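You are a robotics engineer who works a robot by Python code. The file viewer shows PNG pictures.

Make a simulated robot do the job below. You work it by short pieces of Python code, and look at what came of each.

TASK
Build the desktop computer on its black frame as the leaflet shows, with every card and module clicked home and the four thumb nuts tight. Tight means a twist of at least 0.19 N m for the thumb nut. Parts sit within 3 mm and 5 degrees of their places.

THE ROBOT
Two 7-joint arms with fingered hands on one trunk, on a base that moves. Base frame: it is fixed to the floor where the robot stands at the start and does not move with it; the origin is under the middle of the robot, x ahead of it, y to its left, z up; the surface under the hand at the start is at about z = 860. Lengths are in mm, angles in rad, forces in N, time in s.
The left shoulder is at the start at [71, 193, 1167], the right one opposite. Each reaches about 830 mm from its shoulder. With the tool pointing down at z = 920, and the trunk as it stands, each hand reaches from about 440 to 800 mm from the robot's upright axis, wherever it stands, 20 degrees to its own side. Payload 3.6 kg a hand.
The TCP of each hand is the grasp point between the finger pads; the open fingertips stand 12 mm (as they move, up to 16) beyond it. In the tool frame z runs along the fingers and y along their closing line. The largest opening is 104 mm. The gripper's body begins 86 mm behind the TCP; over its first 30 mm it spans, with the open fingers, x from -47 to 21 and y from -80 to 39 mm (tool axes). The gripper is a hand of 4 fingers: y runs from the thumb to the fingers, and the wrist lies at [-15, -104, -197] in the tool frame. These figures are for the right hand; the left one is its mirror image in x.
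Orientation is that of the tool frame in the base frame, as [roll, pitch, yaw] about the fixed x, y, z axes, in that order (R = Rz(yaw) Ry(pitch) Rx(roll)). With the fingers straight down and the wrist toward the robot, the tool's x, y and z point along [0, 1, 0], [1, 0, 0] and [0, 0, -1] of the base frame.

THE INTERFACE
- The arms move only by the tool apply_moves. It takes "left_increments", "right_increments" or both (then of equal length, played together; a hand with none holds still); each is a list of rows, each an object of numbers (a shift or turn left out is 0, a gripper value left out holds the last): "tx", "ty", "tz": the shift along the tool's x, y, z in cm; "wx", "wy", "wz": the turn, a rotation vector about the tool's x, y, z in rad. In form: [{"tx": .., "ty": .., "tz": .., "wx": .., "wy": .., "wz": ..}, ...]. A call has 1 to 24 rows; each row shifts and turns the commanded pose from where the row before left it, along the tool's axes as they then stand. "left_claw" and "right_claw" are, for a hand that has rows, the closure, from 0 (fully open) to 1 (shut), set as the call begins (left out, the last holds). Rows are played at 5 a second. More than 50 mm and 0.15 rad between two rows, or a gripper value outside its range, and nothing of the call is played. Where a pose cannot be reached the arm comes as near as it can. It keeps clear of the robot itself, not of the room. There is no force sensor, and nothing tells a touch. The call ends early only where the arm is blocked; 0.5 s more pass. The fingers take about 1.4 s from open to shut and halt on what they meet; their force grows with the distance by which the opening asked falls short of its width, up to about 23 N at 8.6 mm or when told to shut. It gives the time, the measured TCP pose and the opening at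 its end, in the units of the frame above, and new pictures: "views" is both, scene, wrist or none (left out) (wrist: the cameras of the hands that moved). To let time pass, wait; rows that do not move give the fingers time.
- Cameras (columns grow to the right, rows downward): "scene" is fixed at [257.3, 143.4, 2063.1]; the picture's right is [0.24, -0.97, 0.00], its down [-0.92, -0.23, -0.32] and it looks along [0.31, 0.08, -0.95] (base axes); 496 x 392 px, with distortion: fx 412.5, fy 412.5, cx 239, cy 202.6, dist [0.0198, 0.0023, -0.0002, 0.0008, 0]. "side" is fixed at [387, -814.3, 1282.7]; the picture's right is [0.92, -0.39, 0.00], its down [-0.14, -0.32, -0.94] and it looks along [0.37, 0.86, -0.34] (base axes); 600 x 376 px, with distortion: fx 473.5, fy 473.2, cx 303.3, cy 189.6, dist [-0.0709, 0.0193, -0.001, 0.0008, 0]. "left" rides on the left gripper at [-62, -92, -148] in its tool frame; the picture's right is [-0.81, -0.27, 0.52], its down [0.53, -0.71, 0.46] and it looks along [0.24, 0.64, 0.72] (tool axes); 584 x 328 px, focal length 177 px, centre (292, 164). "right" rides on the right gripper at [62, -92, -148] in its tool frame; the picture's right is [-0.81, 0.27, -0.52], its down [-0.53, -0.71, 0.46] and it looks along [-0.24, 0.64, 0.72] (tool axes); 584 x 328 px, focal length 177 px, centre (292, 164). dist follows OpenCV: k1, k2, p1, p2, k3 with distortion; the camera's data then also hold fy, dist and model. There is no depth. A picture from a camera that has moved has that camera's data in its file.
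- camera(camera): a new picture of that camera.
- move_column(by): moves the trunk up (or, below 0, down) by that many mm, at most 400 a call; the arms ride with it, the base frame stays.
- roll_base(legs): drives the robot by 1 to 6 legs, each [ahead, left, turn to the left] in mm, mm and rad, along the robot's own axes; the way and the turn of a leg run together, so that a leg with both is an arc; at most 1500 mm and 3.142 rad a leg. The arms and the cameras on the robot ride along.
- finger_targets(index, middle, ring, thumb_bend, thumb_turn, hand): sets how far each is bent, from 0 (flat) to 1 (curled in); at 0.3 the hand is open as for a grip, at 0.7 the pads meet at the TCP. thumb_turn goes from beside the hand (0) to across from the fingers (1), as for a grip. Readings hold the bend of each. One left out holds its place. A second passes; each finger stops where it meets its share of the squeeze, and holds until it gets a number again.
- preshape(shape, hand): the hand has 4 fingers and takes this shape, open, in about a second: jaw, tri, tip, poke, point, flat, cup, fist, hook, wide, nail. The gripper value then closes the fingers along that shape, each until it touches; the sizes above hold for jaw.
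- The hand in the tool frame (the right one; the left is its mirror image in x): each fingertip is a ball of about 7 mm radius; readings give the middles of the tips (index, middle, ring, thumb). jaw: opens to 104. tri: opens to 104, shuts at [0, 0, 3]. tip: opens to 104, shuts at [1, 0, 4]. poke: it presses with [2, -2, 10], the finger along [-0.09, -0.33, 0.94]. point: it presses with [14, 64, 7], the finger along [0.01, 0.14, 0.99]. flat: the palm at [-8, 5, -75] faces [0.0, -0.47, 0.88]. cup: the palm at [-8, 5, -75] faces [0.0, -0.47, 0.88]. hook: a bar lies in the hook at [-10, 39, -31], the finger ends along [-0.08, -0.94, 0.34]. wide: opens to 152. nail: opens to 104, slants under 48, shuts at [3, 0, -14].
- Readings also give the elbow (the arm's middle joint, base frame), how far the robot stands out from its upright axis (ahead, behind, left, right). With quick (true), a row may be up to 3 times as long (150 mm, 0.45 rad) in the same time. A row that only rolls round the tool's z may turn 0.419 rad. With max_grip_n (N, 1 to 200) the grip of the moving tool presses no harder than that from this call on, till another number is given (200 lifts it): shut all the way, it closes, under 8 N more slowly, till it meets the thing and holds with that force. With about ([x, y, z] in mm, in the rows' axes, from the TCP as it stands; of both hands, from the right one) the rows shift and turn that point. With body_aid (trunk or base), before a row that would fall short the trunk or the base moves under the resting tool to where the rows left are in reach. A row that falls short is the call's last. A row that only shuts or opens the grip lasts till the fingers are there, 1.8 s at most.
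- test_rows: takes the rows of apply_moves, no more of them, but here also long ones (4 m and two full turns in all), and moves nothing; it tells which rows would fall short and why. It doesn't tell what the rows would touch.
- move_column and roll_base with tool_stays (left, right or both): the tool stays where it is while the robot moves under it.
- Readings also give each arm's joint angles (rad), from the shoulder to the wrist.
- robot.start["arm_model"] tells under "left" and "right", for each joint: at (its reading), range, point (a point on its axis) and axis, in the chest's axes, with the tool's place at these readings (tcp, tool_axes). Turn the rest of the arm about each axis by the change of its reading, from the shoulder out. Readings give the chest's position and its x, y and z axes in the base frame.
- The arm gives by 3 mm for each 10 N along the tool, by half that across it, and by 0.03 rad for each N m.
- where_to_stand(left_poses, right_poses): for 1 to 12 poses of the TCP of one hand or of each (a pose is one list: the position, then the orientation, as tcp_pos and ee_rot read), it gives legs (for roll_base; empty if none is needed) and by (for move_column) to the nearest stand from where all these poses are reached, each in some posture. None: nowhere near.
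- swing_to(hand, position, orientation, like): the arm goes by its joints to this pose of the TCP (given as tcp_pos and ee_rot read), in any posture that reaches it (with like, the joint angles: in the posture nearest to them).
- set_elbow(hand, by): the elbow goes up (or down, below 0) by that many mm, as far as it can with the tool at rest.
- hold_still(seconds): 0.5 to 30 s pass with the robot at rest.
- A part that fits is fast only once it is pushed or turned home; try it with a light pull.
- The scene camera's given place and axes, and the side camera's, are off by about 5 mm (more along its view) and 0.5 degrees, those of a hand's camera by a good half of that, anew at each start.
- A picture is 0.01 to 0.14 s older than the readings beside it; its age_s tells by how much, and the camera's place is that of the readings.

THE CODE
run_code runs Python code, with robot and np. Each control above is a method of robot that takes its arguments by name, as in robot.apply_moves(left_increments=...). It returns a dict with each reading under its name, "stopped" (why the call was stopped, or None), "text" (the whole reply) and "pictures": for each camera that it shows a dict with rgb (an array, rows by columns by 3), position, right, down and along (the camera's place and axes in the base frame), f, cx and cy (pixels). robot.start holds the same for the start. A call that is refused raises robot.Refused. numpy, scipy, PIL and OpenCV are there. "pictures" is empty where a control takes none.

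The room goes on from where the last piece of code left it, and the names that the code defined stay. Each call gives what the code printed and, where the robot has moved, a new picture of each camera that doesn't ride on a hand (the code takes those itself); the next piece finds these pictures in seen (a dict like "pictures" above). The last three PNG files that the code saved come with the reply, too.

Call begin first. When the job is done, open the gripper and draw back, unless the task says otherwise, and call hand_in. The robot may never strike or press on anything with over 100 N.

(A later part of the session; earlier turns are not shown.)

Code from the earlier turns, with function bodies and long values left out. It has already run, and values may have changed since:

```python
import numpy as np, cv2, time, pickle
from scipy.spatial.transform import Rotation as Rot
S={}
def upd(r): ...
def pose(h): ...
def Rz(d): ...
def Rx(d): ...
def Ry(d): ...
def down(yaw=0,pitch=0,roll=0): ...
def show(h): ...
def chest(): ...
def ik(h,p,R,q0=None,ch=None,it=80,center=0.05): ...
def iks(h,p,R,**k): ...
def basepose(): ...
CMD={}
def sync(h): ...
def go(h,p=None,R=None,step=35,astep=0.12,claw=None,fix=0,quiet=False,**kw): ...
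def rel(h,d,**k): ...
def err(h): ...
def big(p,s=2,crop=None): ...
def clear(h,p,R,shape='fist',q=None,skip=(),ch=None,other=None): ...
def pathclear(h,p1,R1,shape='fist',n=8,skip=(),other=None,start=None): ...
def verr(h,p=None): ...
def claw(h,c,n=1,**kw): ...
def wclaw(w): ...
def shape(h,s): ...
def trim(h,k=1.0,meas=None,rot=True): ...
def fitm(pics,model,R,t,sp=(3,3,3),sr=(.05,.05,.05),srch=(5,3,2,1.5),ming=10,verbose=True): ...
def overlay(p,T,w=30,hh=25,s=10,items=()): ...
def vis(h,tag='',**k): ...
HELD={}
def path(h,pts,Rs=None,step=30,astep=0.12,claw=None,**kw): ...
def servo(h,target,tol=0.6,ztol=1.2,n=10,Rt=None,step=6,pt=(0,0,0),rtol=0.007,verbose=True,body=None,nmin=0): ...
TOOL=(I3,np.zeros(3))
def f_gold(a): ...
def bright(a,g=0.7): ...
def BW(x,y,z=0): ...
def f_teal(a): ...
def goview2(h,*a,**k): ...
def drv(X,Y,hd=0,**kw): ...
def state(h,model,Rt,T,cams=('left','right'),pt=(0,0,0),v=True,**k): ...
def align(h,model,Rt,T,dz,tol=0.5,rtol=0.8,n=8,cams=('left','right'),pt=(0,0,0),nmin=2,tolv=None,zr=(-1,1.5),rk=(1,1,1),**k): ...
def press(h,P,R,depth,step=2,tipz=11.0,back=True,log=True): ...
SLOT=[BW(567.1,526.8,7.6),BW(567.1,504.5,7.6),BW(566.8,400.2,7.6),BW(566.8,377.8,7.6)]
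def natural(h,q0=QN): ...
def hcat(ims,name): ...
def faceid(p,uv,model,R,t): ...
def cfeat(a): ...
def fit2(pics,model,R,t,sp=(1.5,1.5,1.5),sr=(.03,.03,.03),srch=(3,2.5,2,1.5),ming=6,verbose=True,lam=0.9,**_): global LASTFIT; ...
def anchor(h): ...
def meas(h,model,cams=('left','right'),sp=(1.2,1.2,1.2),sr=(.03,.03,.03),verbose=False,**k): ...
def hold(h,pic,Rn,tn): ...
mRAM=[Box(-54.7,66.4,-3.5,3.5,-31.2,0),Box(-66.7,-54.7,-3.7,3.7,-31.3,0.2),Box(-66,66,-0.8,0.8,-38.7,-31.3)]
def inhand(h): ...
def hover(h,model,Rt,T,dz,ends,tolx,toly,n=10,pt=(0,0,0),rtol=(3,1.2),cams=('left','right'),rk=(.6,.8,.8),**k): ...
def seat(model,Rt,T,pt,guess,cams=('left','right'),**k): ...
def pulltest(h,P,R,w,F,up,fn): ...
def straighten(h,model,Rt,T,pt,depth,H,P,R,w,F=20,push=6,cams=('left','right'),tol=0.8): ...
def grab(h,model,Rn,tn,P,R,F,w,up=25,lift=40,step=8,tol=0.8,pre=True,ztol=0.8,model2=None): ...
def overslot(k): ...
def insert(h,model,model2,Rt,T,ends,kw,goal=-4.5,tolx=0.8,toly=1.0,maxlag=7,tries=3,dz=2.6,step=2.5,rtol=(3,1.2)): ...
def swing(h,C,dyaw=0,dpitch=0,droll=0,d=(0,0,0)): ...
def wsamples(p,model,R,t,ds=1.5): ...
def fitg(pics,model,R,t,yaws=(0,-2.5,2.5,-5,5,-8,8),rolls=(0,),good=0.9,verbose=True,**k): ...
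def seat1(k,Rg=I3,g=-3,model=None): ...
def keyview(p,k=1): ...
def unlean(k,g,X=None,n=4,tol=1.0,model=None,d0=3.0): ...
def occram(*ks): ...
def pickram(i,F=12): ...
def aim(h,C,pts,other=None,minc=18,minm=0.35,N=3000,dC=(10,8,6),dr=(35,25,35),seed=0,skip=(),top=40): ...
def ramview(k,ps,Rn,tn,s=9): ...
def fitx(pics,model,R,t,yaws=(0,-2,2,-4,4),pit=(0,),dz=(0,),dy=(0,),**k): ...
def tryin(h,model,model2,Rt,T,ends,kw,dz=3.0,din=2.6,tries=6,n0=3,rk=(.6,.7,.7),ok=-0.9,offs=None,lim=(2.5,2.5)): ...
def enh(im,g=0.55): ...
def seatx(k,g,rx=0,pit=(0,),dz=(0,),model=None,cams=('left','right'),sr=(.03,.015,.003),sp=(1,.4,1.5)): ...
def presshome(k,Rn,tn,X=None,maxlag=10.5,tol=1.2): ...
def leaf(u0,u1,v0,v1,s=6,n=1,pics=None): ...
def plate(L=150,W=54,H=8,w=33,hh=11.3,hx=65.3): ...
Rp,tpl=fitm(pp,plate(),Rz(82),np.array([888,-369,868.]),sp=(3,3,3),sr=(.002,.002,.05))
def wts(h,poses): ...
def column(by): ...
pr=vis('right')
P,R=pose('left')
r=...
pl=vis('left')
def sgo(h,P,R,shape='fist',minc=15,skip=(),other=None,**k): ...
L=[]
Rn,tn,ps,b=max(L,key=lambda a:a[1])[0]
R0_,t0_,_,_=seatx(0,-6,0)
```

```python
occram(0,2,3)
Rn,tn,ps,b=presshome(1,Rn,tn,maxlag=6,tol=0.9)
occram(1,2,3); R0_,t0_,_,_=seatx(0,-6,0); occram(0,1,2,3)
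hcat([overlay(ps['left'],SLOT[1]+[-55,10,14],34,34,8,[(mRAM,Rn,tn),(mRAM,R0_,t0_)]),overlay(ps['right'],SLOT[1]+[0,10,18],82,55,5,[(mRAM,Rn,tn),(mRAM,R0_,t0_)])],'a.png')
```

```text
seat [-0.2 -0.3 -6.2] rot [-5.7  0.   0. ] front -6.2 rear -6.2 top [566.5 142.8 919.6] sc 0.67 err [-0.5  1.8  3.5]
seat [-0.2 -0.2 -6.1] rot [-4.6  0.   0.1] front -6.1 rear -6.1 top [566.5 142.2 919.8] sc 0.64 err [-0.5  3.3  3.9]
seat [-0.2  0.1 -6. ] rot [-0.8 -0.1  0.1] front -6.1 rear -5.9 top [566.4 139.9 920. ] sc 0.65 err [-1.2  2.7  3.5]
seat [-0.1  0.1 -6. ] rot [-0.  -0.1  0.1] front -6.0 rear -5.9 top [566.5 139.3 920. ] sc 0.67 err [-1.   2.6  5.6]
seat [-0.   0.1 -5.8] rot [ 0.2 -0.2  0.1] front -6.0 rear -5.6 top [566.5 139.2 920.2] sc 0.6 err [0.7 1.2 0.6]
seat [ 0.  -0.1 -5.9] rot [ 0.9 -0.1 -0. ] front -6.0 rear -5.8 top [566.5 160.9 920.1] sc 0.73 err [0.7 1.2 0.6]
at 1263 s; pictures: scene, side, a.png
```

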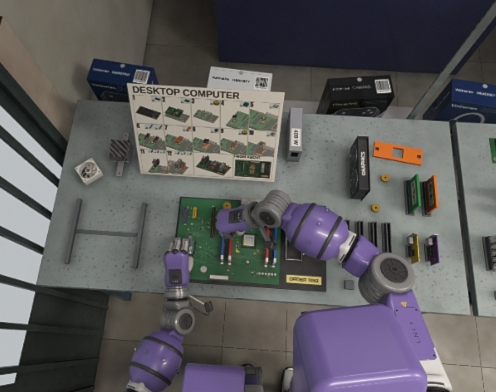

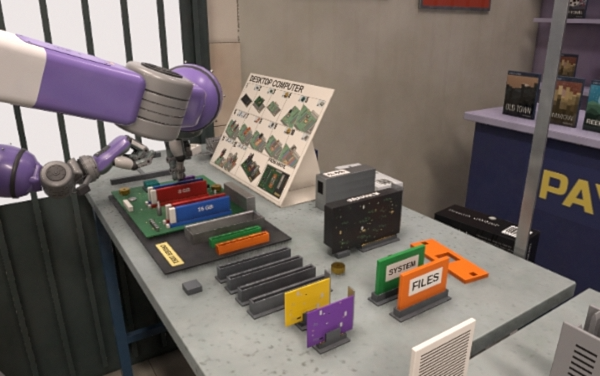

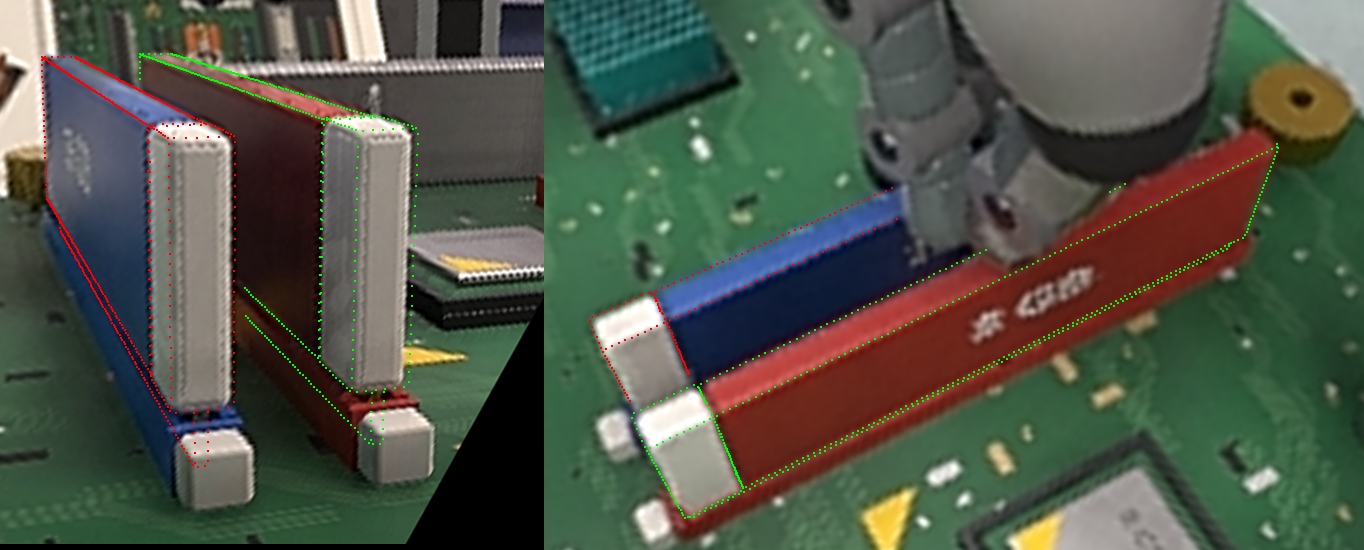

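```python
def chest_for(X,Y,z,hd=0):
    dx=np.interp(z,[1176,1195.5,1228,1284],[53,46.5,35.5,9]); pt=np.interp(z,[1176,1195.5,1228,1284],[28.3,26.6,23.4,15.1])
    return np.array([X,Y,z])+Rz(hd)@[dx,0,0],Rz(hd)@Ry(pt)
print(chest(),chest_for(*basepose()[:2],chest()[0][2]))
def armok(h,P,R,ch,shape='fist',q0=None):
    r=ik(h,np.array(P,float),R,ch=ch,q0=q0); return round(r['ep'],1),round(r['marg'],2),clear(h,np.array(P,float),R,shape,r['q'],ch=ch),r['elbow'].round(0),r['q'].round(2)
PARK={'left':(np.array([480,430,1080.]),down(-10,10)),'right':(np.array([560,-230,1070.]),down(0,10))}
for z in (1284,1190):
    for h in PARK: print(z,h,armok(h,PARK[h][0]+[180,-150,0],PARK[h][1],chest_for(180,-150,z)))
print(armok('right',[889,-369.6,871],down(-8.5),chest_for(180,-150,1190),'jaw'))
print(armok('right',[889,-369.6,1000],down(-8.5),chest_for(180,-150,1190),'jaw'))
```

```text
(array([ 117.55422608,  -48.58491464, 1283.1       ]), array([[ 0.96483653,  0.00414492,  0.26274947],
       [-0.00402138,  0.99996991, -0.00114705],
       [-0.2628    ,  0.0001    ,  0.9649    ]])) (array([ 110.27842518,  -47.10389289, 1283.1       ]), array([[ 0.96486352,  0.        ,  0.26275156],
       [ 0.        ,  1.        ,  0.        ],
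       [-0.26275156,  0.        ,  0.96486352]]))
1284 left (np.float64(0.0), np.float64(0.45), (175.9, 'leaf'), array([ 241.,  354., 1279.]), array([-0.7 ,  1.59,  0.89,  1.78,  1.5 , -0.67,  0.08]))
1284 right (np.float64(0.0), np.float64(0.62), (149.7, 'drives'), array([ 392., -593., 1235.]), array([ 1.56,  1.02, -1.33,  1.89,  0.78, -1.11,  1.  ]))
1190 left (np.float64(0.0), np.float64(0.45), (175.9, 'leaf'), array([ 251.,  356., 1179.]), array([-0.7 ,  1.49,  1.44,  1.88,  1.57, -1.02,  0.07]))
1190 right (np.float64(0.0), np.float64(0.48), (95.7, 'next'), array([ 419., -604., 1168.]), array([ 1.9 ,  1.07, -1.18,  2.03,  0.97, -1.34,  0.94]))
(np.float64(0.0), np.float64(0.94), (-1.0, 'table'), array([ 517., -478., 1101.]), array([ 1.74,  0.54, -1.36,  1.04,  0.88, -0.98,  0.79]))
(np.float64(0.0), np.float64(0.81), (63.2, 'drives'), array([ 522., -490., 1165.]), array([ 1.96,  0.58, -1.35,  1.13,  1.01, -1.2 ,  0.73]))
at 1263 s; pictures: none, as the robot has not moved
```

```python
def park(hs=('left','right')):
    X,Y,hd=basepose()
    for h in hs:
        sh={'fist':'fist'}.get(S[h+'_shape'],'shut'); P=CMD[h][0]
        if P[2]<1010: sgo(h,np.r_[P[:2]+[10,0],1015],CMD[h][1],sh,minc=-5)
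        sgo(h,PARK[h][0]+[X,Y,0],PARK[h][1],sh)
def column(z):
    "lower or raise the trunk under resting tools, in small steps"
    for i in range(4):
        d=z-chest()[0][2]
        if abs(d)<12: break
        P0={h:pose(h)[0] for h in CMD}; r=upd(robot.move_column(by=float(np.clip(d,-50,100)),tool_stays='both')); mv=max(np.linalg.norm(pose(h)[0]-P0[h]) for h in CMD)
        for h in CMD: sync(h)
        if r['stopped'] or mv>12: print(r['text'][-200:]); raise RuntimeError(('column',mv))
    print('chest',chest()[0].round(0))
park(); show('left'); show('right')
drv(178,-150); column(1190); show('left'); show('right')
```

```text
left pos [ 582.6  381.8 1080.6] ypr [-10.1   9.7   0. ] w 0.1 q [-1.107, 1.566, 1.306, 1.794, 1.504, -0.693, 0.072] elb [ 165.  457. 1277.] t 1270.1
right pos [ 662.2 -274.7 1067.5] ypr [ 0.1 10.2  0.2] w 0.0 q [1.543, 1.014, -1.312, 1.915, 0.757, -1.122, 1.011] elb [ 317. -496. 1228.] t 1270.1
base [ 177.7 -153.6   -0. ]
chest [ 230. -152. 1189.]
left pos [ 657.2  280.9 1079.9] ypr [-9.9  9.6 -0.2] w 0.1 q [-0.827, 1.482, 1.571, 1.881, 1.583, -1.019, 0.065] elb [ 250.  353. 1182.] t 1274.8
right pos [ 737.8 -377.1 1067.1] ypr [ 0.4 10.1 -0.1] w 0.0 q [1.854, 1.061, -1.126, 2.049, 0.953, -1.363, 0.935] elb [ 422. -605. 1159.] t 1274.8
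at 1275 s; pictures: scene, side
```

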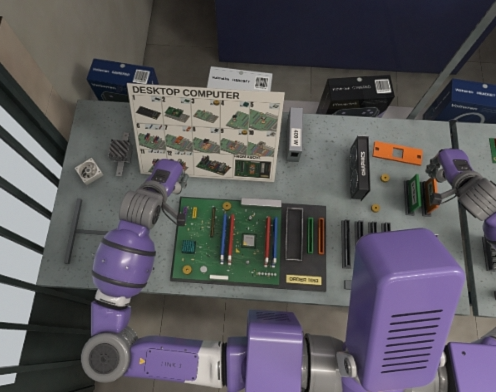

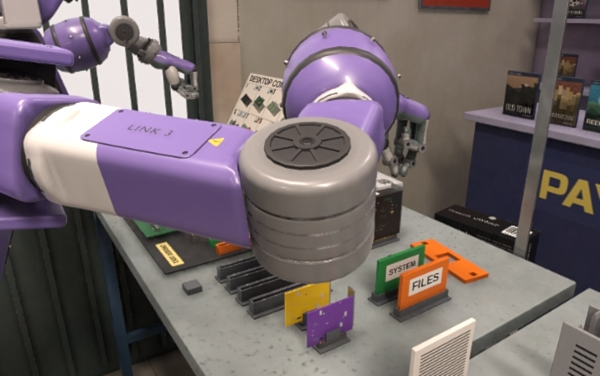

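```python
mPL=plate(151,54,8,33,11,65.5)
FR=[vis('right')]
Rg=down(-8.5); print(sgo('right',np.array([889,-369.6,1010.]),Rg,'jaw',claw=wclaw(70))); FR.append(vis('right'))
print(pathclear('right',[889,-369.6,872],Rg,'jaw',skip=('table',)))
sgo('right',np.array([889,-369.6,900.]),Rg,'jaw'); trim('right',.7); p=vis('right'); FR.append(p); print(p['n'],verr('right',p),S['right_fingertips'])
Rp,tpl=fitm([FR[1],p],mPL,Rp,tpl,sp=(2,2,.1),sr=(.002,.002,.03))
hcat([overlay(q,tpl,90,60,5,[(mPL,Rp,tpl)]) for q in FR[1:]],'a.png')
```

```text
((66.1, 'pole'), np.float64(0.55), np.float64(0.0))
((26.4, 'drives'), np.float64(0.75), np.float64(0.0))
9 [ 1.4  1.2  0.4  1.7 -0.7  2.6] [[7.7, 41.8, 4.2], [-7.8, 41.9, 4.7], [-25.2, -7.3, -55.2], [0.1, -43.2, 3.3]]
fit [ 888.99 -369.55  867.9 ] rot [81.5 -0.   0.1] n [458, 353] inl 0.96
at 1277 s; pictures: scene, side, a.png
```

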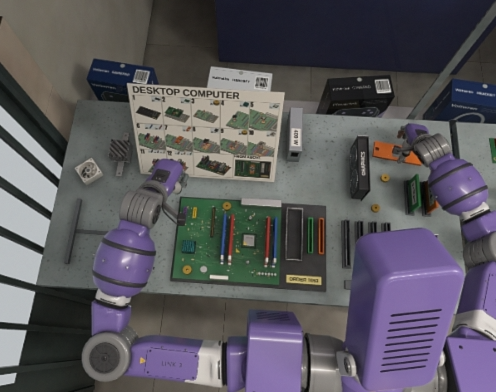

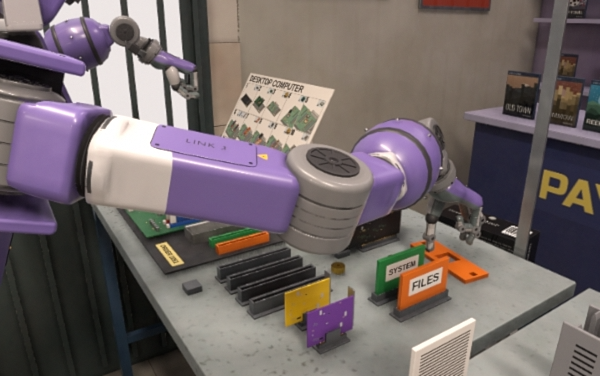

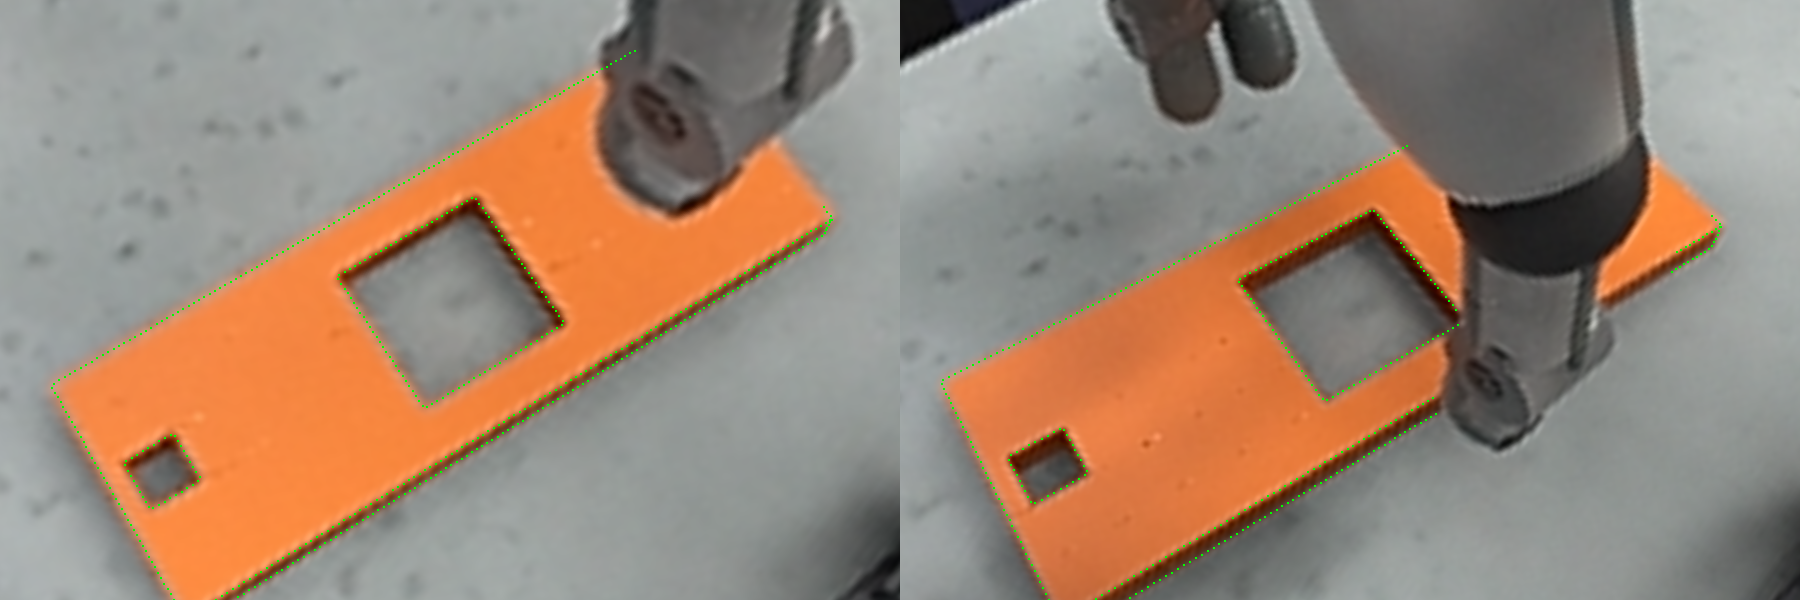

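```python
Pg=np.array([889.5,-369.6,873.5]); Rg=down(-8.5,0.6)
go('right',Pg+[0,0,4],Rg,step=10,claw=wclaw(63),quiet=True)
servo('right',Pg,body=TOOL,Rt=Rg,tol=1.3,ztol=1.0,n=3,rtol=0.012)
rel('right',[0,0,-3.5],step=2,quiet=True); print(pose('right')[0],err('right'))
claw('right',1,max_grip_n=8); upd(robot.hold_still(seconds=0.5)); print(S['right_width'],S['right_fingertips'])
p=vis('right'); Rp,tpl=fitm([p],mPL,Rp,tpl,sp=(2,2,.5),sr=(.01,.01,.03)); hold('right',p,Rp,tpl); print(HELD['right'][1])
rel('right',[0,0,16],step=5,quiet=True)
def measm(h,model,cams=None,sp=(1.5,1.5,1.5),sr=(.04,.04,.04),verbose=True,**k):
    ps={c:vis(c) for c in set(cams or ())|{h}}; P,R=ps[h]['tool']; Ri,ti=HELD[h]
    Rn,tn=fitm([ps[c] for c in (cams or [h])],model,R@Ri,P+R@ti,sp=sp,sr=sr,verbose=verbose,**k); HELD[h]=(R.T@Rn,R.T@(tn-P)); return Rn,tn,ps
Rn,tn,ps=measm('right',mPL); print(HELD['right'][1],S['right_width'])
hcat([overlay(ps['right'],tn,90,60,5,[(mPL,Rn,tn)]),big(robot.camera(camera='side')['pictures']['side'],5,(380,190,520,310))],'a.png')
```

```text
servo 3 [ 0.7 -0.9  1.1] [2.5 0.2 2.2] [ 0.6 -0.2  0.7] rot [3. 2. 1.]
[ 888.19990285 -369.52679549  871.3       ] [ 0.7 -0.7 -0.5  2.7  3.3  2.6]
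49.4 [[8.7, 30.1, 4.3], [-8.4, 30.8, 4.7], [-25.0, -6.9, -57.9], [0.5, -34.7, 2.7]]
fit [ 886.41 -369.41  867.99] rot [82.4  0.1 -0.3] n [314] inl 0.95
[-0.65163023 -1.6908381   3.29947237]
fit [ 885.45 -369.88  883.24] rot [81.8  1.1 -0.8] n [319] inl 0.94
[-3.41143628 -2.1830729   3.57599568] 48.0
at 1283 s; pictures: scene, side, a.png
```

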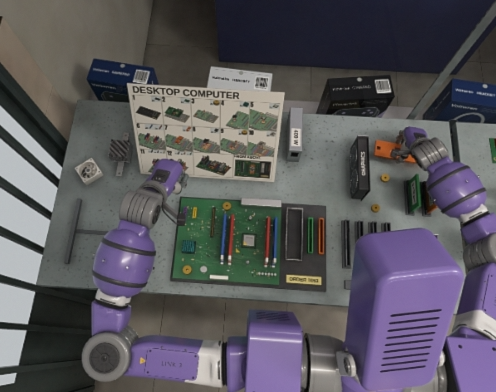

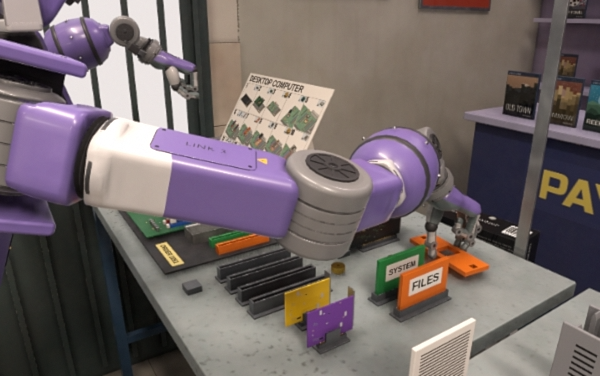

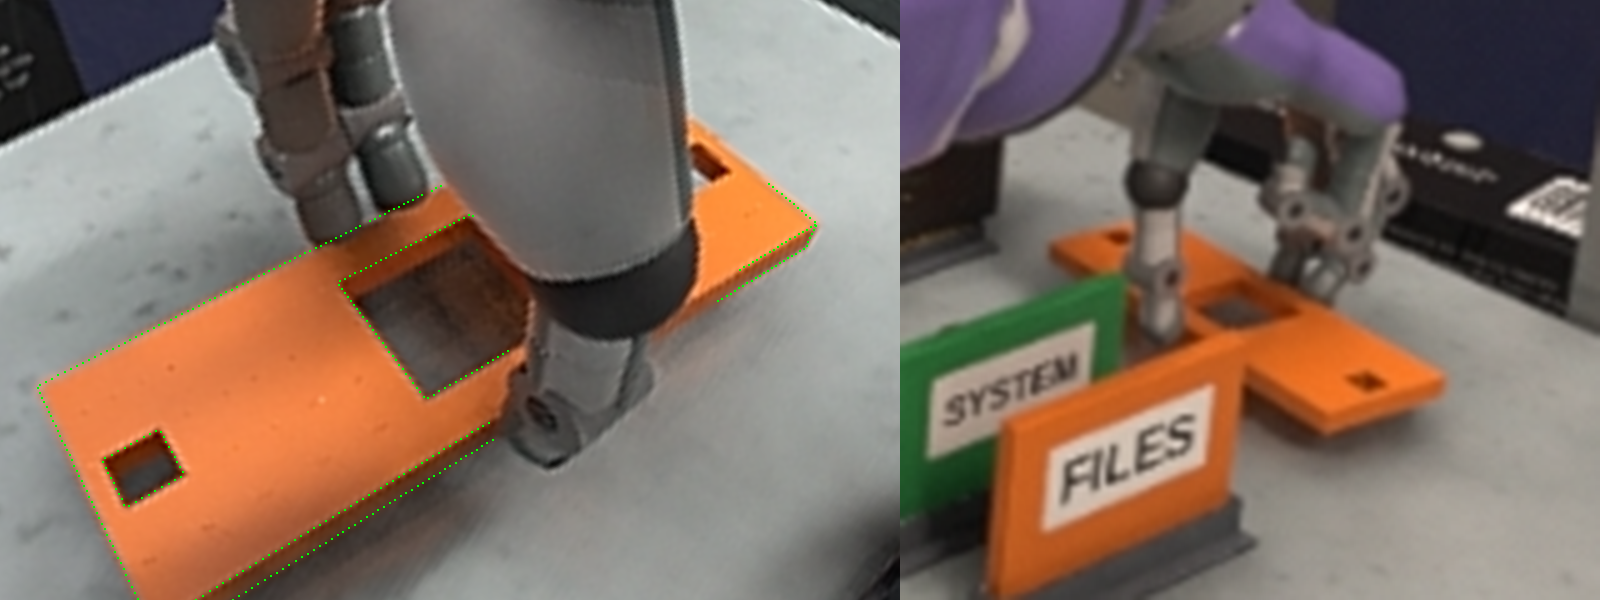

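```python
rel('right',[0,0,-9],step=5,quiet=True)
for i in range(3):
    upd(robot.hold_still(seconds=2)); Rn,tn,ps=measm('right',mPL); print(HELD['right'][1].round(1),S['right_width'],np.array(S['right_fingertips'])[[0,1,3]].ravel())
```

```text
fit [ 885.78 -370.84  874.23] rot [81.7  1.2 -0.8] n [323] inl 0.96
[-1.7 -2.   4.1] 48.0 [  8.   29.6   4.   -7.5  29.9   4.1   0.5 -34.3   3.1]
fit [ 885.77 -370.96  874.02] rot [82.5  0.7 -1.6] n [321] inl 0.96
[-1.8 -2.   4.2] 47.7 [  9.5  30.4   3.9  -7.7  31.2   3.7   0.5 -34.3   3.1]
fit [ 886.04 -370.69  874.18] rot [81.2  0.3 -1. ] n [330] inl 0.94
[-1.5 -1.7  4. ] 47.9 [  9.5  30.4   3.9  -8.5  31.    3.6   0.3 -34.2   2.6]
at 1290 s; pictures: scene, side
```

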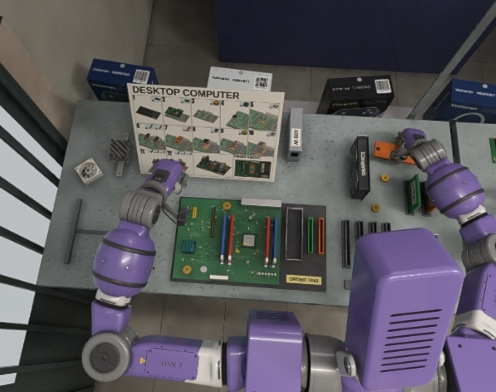

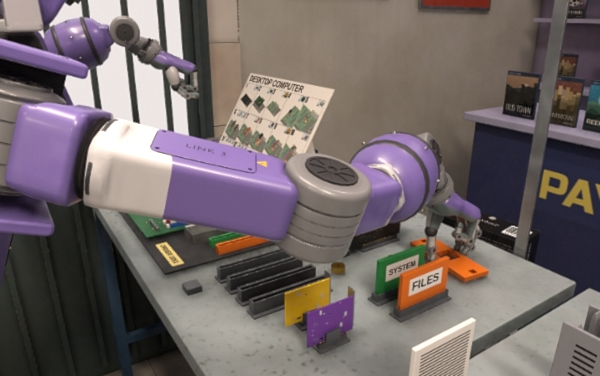

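```python
sgo('right',np.array([885,-365,985.]),CMD['right'][1],'jaw',minc=-5,step=12)
Rn,tn,ps=measm('right',mPL); print(HELD['right'][1].round(1),S['right_width']); FR.append(ps['right'])
W1=(np.array([720,-340,985.]),down(20)); W2=(np.array([600,-300,960.]),down(70)); W3=(np.array([580,-261.5,915.]),down(90))
st=None
for W in (W1,W2,W3):
    print(pathclear('right',*W,'jaw',start=st),iks('right',*W)); st=W
```

```text
fit [ 882.47 -368.72  980.15] rot [82.7  0.8 -1.2] n [303] inl 0.87
[-2.5 -1.5  5.2] 47.9
((42.9, 'drives'), np.float64(0.55), np.float64(0.0)) ep 0.0 er 0.000 marg 0.55 q [ 1.73  1.01 -1.16  1.96  1.12 -1.22  0.59] elb [ 430. -595. 1130.] wr [ 627. -390. 1182.]
((20.6, 'cards'), np.float64(0.36), np.float64(0.0)) ep 0.0 er 0.000 marg 0.36 q [ 1.63  1.16 -1.15  2.15  1.64 -1.07 -0.31] elb [ 388. -620. 1128.] wr [ 578. -403. 1157.]
((16.0, 'ram'), np.float64(0.37), np.float64(0.0)) ep 0.0 er 0.000 marg 0.43 q [ 1.58  1.02 -1.22  2.08  1.7  -1.09 -0.64] elb [ 419. -595. 1101.] wr [ 595. -366. 1112.]
at 1292 s; pictures: scene, side
```

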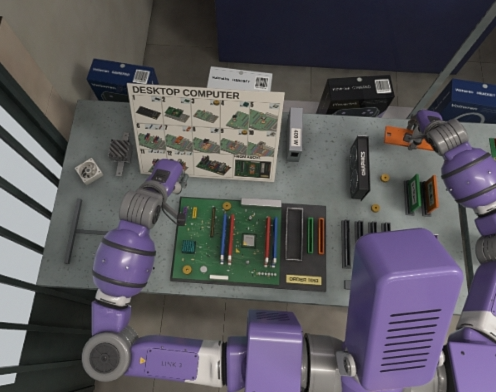

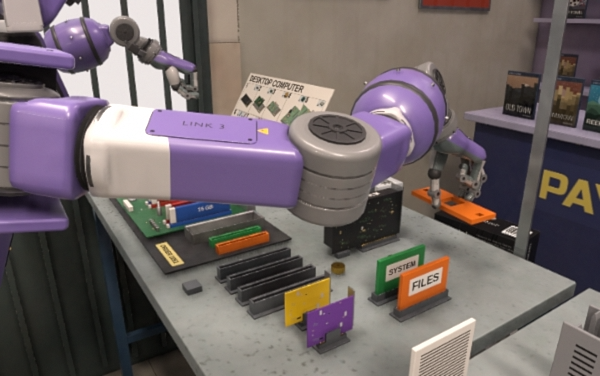

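```python
path('right',[W1[0]+[0,-8,0],W2[0]+[0,5,5],W3[0]],[W1[1],W2[1],W3[1]],step=16,astep=0.08); trim('right',.7)
Rn,tn,ps=measm('right',mPL); print(HELD['right'][1].round(1),S['right_width'])
overlay(ps['right'],tn,100,70,5,[(mPL,Rn,tn)]).save('a.png')
```

```text
fit [ 579.86 -262.13  910.9 ] rot [-179.    -0.1   -1.2] n [306] inl 0.92
[-2.1 -2.7  4.6] 48.0
at 1299 s; pictures: scene, side, a.png
```

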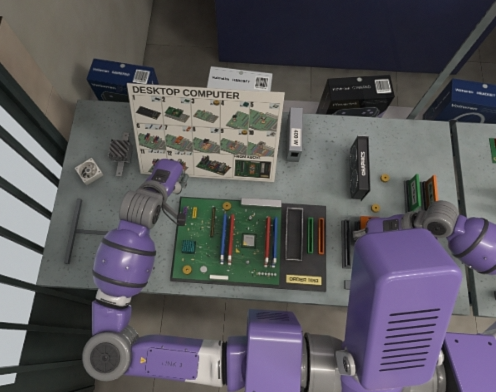

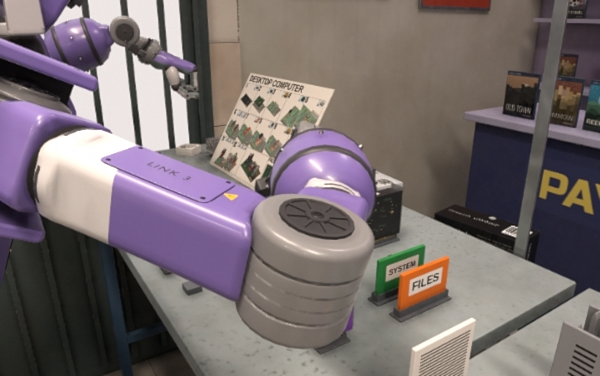

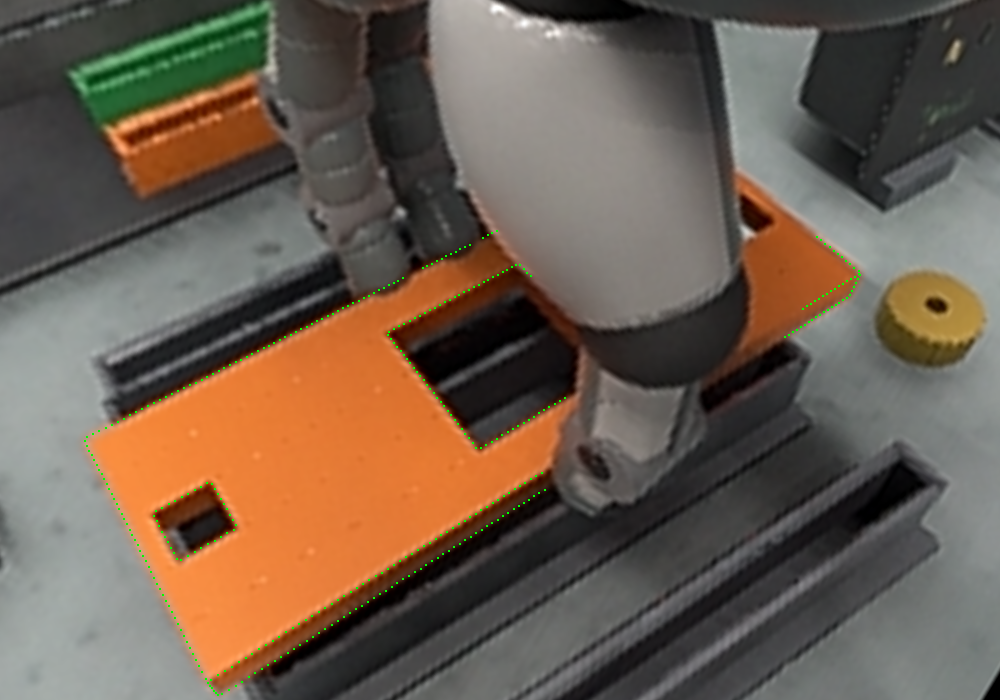

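```python
Pc,Rc=CMD['right']; go('right',Pc+[0,0.6,-12],Rz(-1)@Rx(-1.0)@Rc,step=6,quiet=True)
for i in range(5):
    Rn,tn,ps=measm('right',mPL,verbose=False); lag=tn[2]-(CMD['right'][0][2]-4.3); print(tn.round(1),Rot.from_matrix(Rn@Rz(180)).as_rotvec(degrees=True).round(1),round(lag,1),err('right')[:3])
    if lag>2: break
    rel('right',[0,0,-2.5],step=3,quiet=True)
claw('right',wclaw(64)); rel('right',[0,0,40],step=10,quiet=True); p=vis('right')
Rp,tpl=fitm([p],mPL,Rn,tn,sp=(2,2,2),sr=(.02,.02,.03))
overlay(p,tpl,100,70,5,[(mPL,Rp,tpl)]).save('a.png')
```

```text
[ 580.2 -262.7  898.1] [ 0.7  0.  -0.2] -0.7 [ 0.5 -0.4 -0.9]
[ 580.  -263.1  895.9] [-0.   0.2 -0.1] -0.4 [-0.2 -1.5 -0. ]
[ 580.9 -262.8  893.3] [0.  0.  0.4] -0.5 [ 1.  -0.1 -0.3]
[ 580.7 -262.8  893.4] [0.2 0.  0.4] 2.0 [ 1.5 -1.2  0.1]
fit [ 580.62 -262.99  894.09] rot [-179.7   -0.1   -0.7] n [357] inl 0.8
at 1304 s; pictures: scene, side, a.png
```

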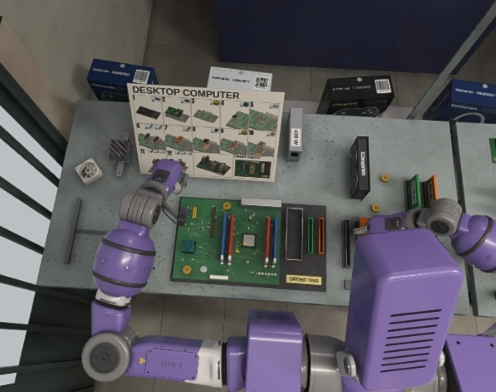

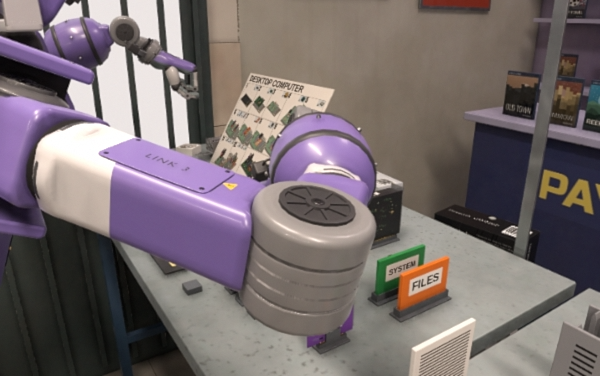

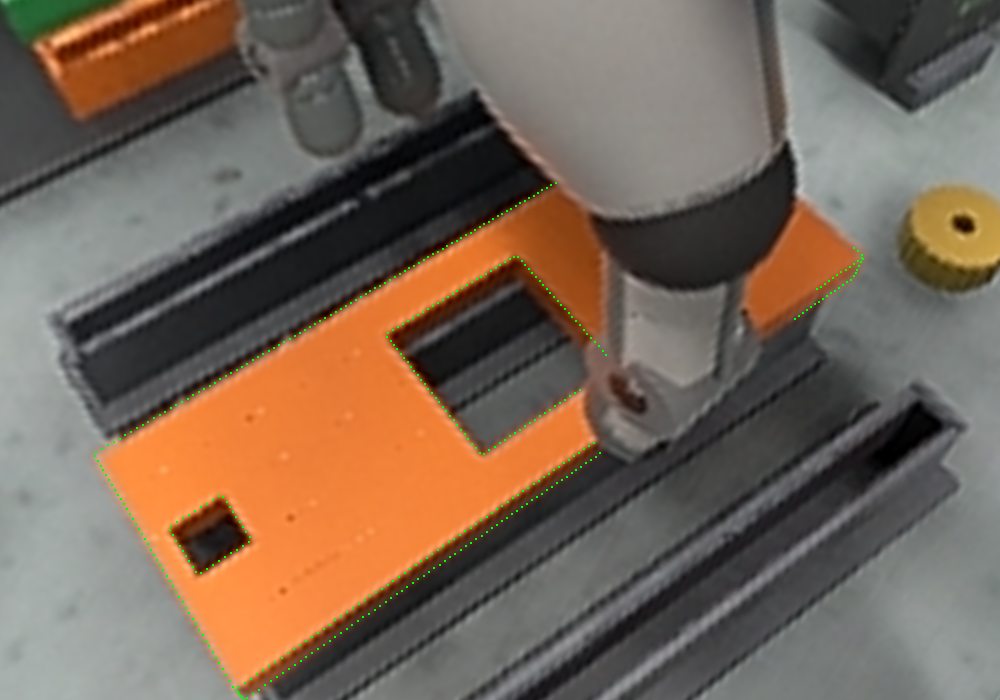

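```python
sgo('right',np.array([640,-300,1040.]),down(50),'jaw'); park(('right',)); column(1284); drv(95,-20)
show('right'); show('left')
ch=chest()
for P in ([534.7,-263,893],[534.7,-263,960],[520.7,87.3,960],[520.7,87.3,893]):
    for R in (down(0),down(0,0,-12),down(0,0,12)): print(P,armok('right',P,R,ch,'jaw'))
```

```text
chest [ 188. -152. 1291.]
base [ 94.9 -18.3  -0.1]
right pos [ 654.6 -248.6 1069.7] ypr [ 0.  10.  -0.2] w 63.6 q [1.536, 1.019, -1.354, 1.881, 0.763, -1.086, 1.007] elb [ 307. -460. 1241.] t 1312.1
left pos [ 573.4  415.5 1080.2] ypr [-9.9  9.6 -0.2] w 0.1 q [-1.152, 1.585, 1.297, 1.773, 1.504, -0.665, 0.072] elb [ 155.  488. 1285.] t 1312.1
[534.7, -263, 893] (np.float64(0.0), np.float64(0.5), (-6.0, 'ram'), array([ 252., -480., 1196.]), array([ 1.19,  1.13, -1.51,  2.01,  0.45, -0.94,  1.26]))
[534.7, -263, 893] (np.float64(0.0), np.float64(0.48), (-7.2, 'ram'), array([ 278., -463., 1186.]), array([ 1.24,  1.03, -1.57,  2.03,  0.36, -1.2 ,  1.25]))
[534.7, -263, 893] (np.float64(0.0), np.float64(0.56), (-11.8, 'ram'), array([ 232., -492., 1203.]), array([ 1.14,  1.21, -1.46,  1.95,  0.58, -0.66,  1.24]))
[534.7, -263, 960] (np.float64(0.0), np.float64(0.38), (61.0, 'ram'), array([ 246., -491., 1224.]), array([ 1.31,  1.21, -1.46,  2.14,  0.63, -1.05,  1.18]))
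[534.7, -263, 960] (np.float64(0.0), np.float64(0.35), (59.8, 'ram'), array([ 275., -474., 1215.]), array([ 1.36,  1.1 , -1.52,  2.16,  0.52, -1.31,  1.17]))
[534.7, -263, 960] (np.float64(0.0), np.float64(0.43), (55.2, 'ram'), array([ 221., -502., 1231.]), array([ 1.25,  1.29, -1.41,  2.08,  0.77, -0.78,  1.14]))
[520.7, 87.3, 960] (np.float64(0.0), np.float64(0.45), (31.8, 'ramR'), array([ 423., -215., 1196.]), array([ 1.53,  0.11, -1.71,  1.76,  0.62, -1.56,  1.73]))
[520.7, 87.3, 960] (np.float64(0.0), np.float64(0.34), (37.1, 'ramR'), array([ 429., -163., 1240.]), array([ 1.69, -0.06, -1.87,  1.62,  0.82, -1.6 ,  1.73]))
[520.7, 87.3, 960] (np.float64(0.0), np.float64(0.53), (27.6, 'ramR'), array([ 395., -257., 1139.]), array([ 1.31,  0.24, -1.5 ,  1.87,  0.44, -1.48,  1.66]))
[520.7, 87.3, 893] (np.float64(0.0), np.float64(0.48), (-8.0, 'board'), array([ 387., -214., 1118.]), array([ 1.24,  0.11, -1.6 ,  1.64,  0.36, -1.53,  1.58]))
[520.7, 87.3, 893] (np.float64(0.0), np.float64(0.35), (-9.2, 'board'), array([ 408., -166., 1163.]), array([ 1.42, -0.05, -1.8 ,  1.5 ,  0.56, -1.6 ,  1.63]))
[520.7, 87.3, 893] (np.float64(0.0), np.float64(0.64), (-13.8, 'board'), array([ 375., -254., 1107.]), array([ 1.19,  0.23, -1.56,  1.74,  0.3 , -1.35,  1.66]))
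at 1312 s; pictures: scene, side
```

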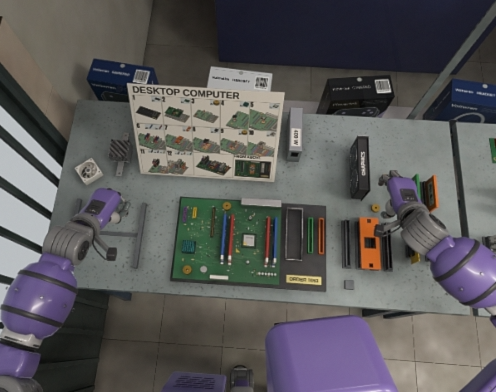

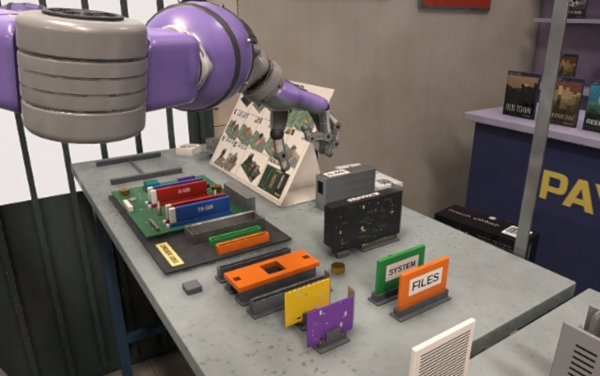

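```python
sgo('right',np.array([535,-263,960.]),down(0),'jaw'); shape('right','tip'); claw('right',wclaw(66)); print(S['right_fingertips'],S['right_width'])
go('right',[535,-263,915],step=12,quiet=True); trim('right',.7); p=vis('right'); print(verr('right',p))
Rp,tpl=fitm([p],mPL,Rp@Rz(180),tpl,sp=(2,2,.5),sr=(.004,.004,.03))
hcat([overlay(p,tpl,100,70,5,[(mPL,Rp,tpl)]),big(robot.camera(camera='side')['pictures']['side'],5,(200,180,340,320))],'a.png')
```

```text
[[0.0, 33.8, 3.2], [-9.5, -3.8, -48.8], [-24.9, -7.9, -57.9], [-0.4, -34.5, 3.0]] 56.4
[ 0.4 -2.   0.1 -0.7 -1.9 -0.1]
fit [ 580.33 -262.27  894.05] rot [0.5 0.  0.7] n [447] inl 0.73
at 1317 s; pictures: scene, side, a.png
```

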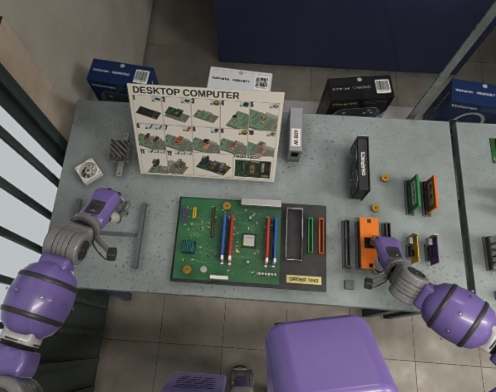

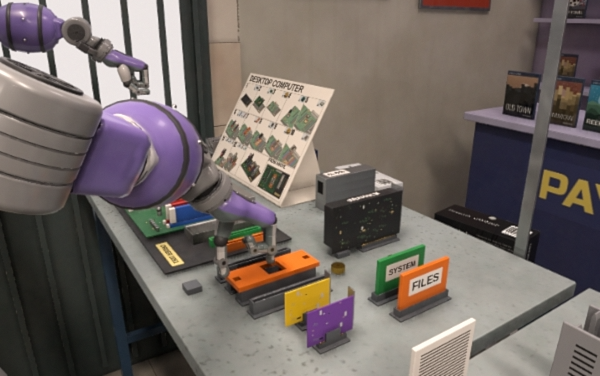

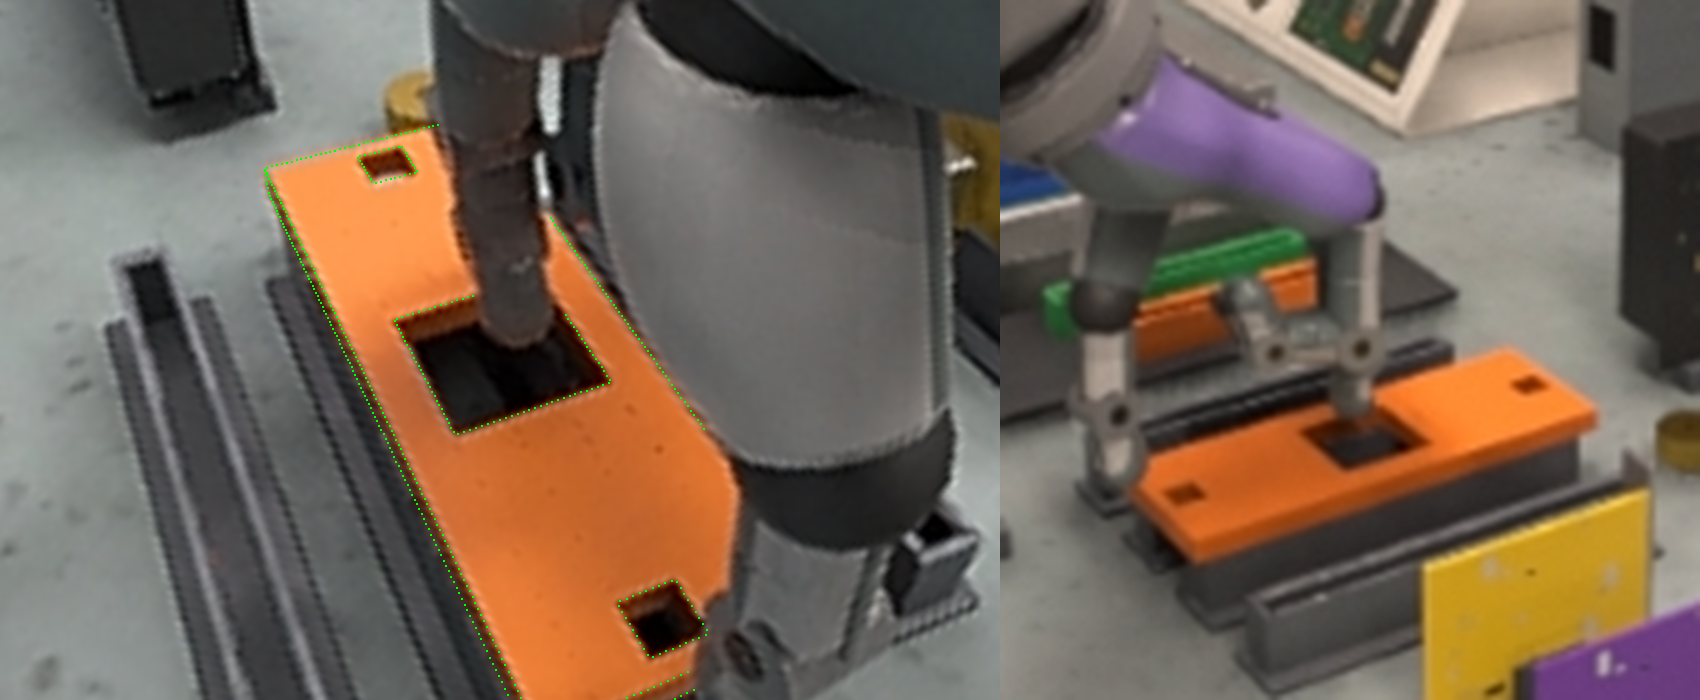

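```python
claw('right',wclaw(79)); print(S['right_fingertips'],S['right_width'])
tp_=np.array(S['right_fingertips']); gap=tp_[0,1]-tp_[3,1]-14; print(gap)
assert 64<gap<76
Pg=np.array([534.3+0.4,-262.9,894.8]); Rg=down(0.4)
go('right',Pg+[0,0,14],Rg,step=8,quiet=True); trim('right',.7); go('right',Pg+[0,0,3],step=5,quiet=True)
servo('right',Pg,body=TOOL,Rt=Rg,tol=1.0,ztol=0.8,n=5,rtol=0.012)
claw('right',1,max_grip_n=9); upd(robot.hold_still(seconds=0.5)); print(S['right_width'],S['right_fingertips'])
p=vis('right'); Rp,tpl=fitm([p],mPL,Rp,tpl,sp=(2,2,.5),sr=(.01,.01,.03)); hold('right',p,Rp,tpl); print(HELD['right'][1])
rel('right',[0,0,10],step=4,quiet=True)
for i in range(2):
    Rn,tn,ps=measm('right',mPL); print(HELD['right'][1],S['right_width']); upd(robot.hold_still(seconds=1.5))
hcat([overlay(ps['right'],tn,100,70,5,[(mPL,Rn,tn)]),big(robot.camera(camera='side')['pictures']['side'],5,(200,180,340,320))],'a.png')
```

```text
[[-0.2, 47.0, 3.8], [-9.2, -3.8, -46.7], [-25.3, -7.4, -55.0], [-0.2, -46.6, 2.8]] 81.2
79.6
Traceback (most recent call last):
  File "code177", line 3, in <module>
    assert 64<gap<76
           ^^^^^^^^^
AssertionError
at 1318 s; pictures: scene, side
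```

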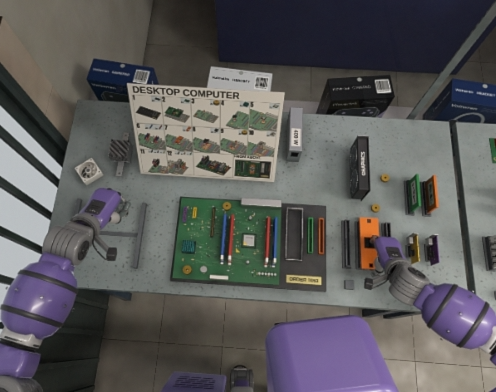

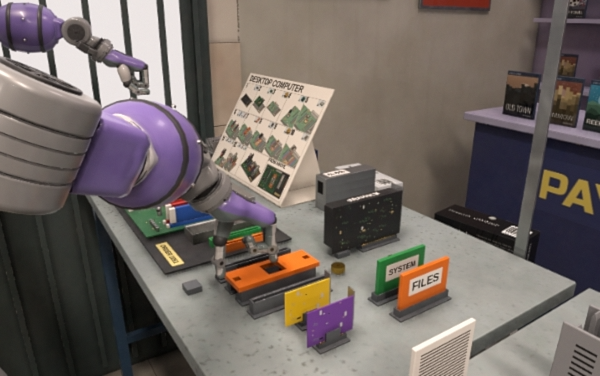

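```python
def gapof(h): tp_=np.array(S[h+'_fingertips']); return tp_[0,1]-tp_[3,1]-14
def setgap(h,w,tol=2.5):
    c=w
    for i in range(4):
        claw(h,wclaw(c)); upd(robot.hold_still(seconds=0.5)); g=gapof(h); print('gap',round(g,1),S[h+'_width'],end='; ')
        if abs(g-w)<tol: break
        c+=(w-g)*.7
    return g
gap=setgap('right',69)
assert 64<gap<74
Pg=np.array([534.3+0.4,-262.9,894.8]); Rg=down(0.4)
go('right',Pg+[0,0,14],Rg,step=8,quiet=True); trim('right',.7); go('right',Pg+[0,0,3],step=5,quiet=True)
servo('right',Pg,body=TOOL,Rt=Rg,tol=1.0,ztol=0.8,n=5,rtol=0.012)
claw('right',1,max_grip_n=9); upd(robot.hold_still(seconds=0.5)); print(S['right_width'],S['right_fingertips'])
p=vis('right'); Rp,tpl=fitm([p],mPL,Rp,tpl,sp=(2,2,.5),sr=(.01,.01,.03)); hold('right',p,Rp,tpl); print(HELD['right'][1])
rel('right',[0,0,10],step=4,quiet=True)
for i in range(2):
    Rn,tn,ps=measm('right',mPL); print(HELD['right'][1],S['right_width']); upd(robot.hold_still(seconds=1.5))
hcat([overlay(ps['right'],tn,100,70,5,[(mPL,Rn,tn)]),big(robot.camera(camera='side')['pictures']['side'],5,(200,180,340,320))],'a.png')
```

```text
gap 69.9 71.9; servo 6 [-0.3  0.4 -2.1] [-0.   0.2 -1.8] [ 1.1 -1.7 -2.6] rot [ 1. -0.  0.]
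53.7 [[-0.3, 33.3, 4.8], [-9.1, -3.2, -52.7], [-24.5, -7.3, -61.4], [-0.4, -36.0, 3.1]]
fit [ 579.87 -262.26  893.89] rot [0.7 0.  0.6] n [400] inl 0.8
[ 2.15549164 44.42916669 -1.64287194]
fit [ 579.09 -260.63  904.76] rot [0.5 0.6 0.3] n [411] inl 0.83
[ 1.88044545 44.79712826  0.6427884 ] 53.7
fit [ 579.73 -260.89  903.69] rot [0.6 0.2 0. ] n [410] inl 0.87
[ 1.6400358  45.42576919  1.33429019] 53.7
at 1330 s; pictures: scene, side, a.png
```

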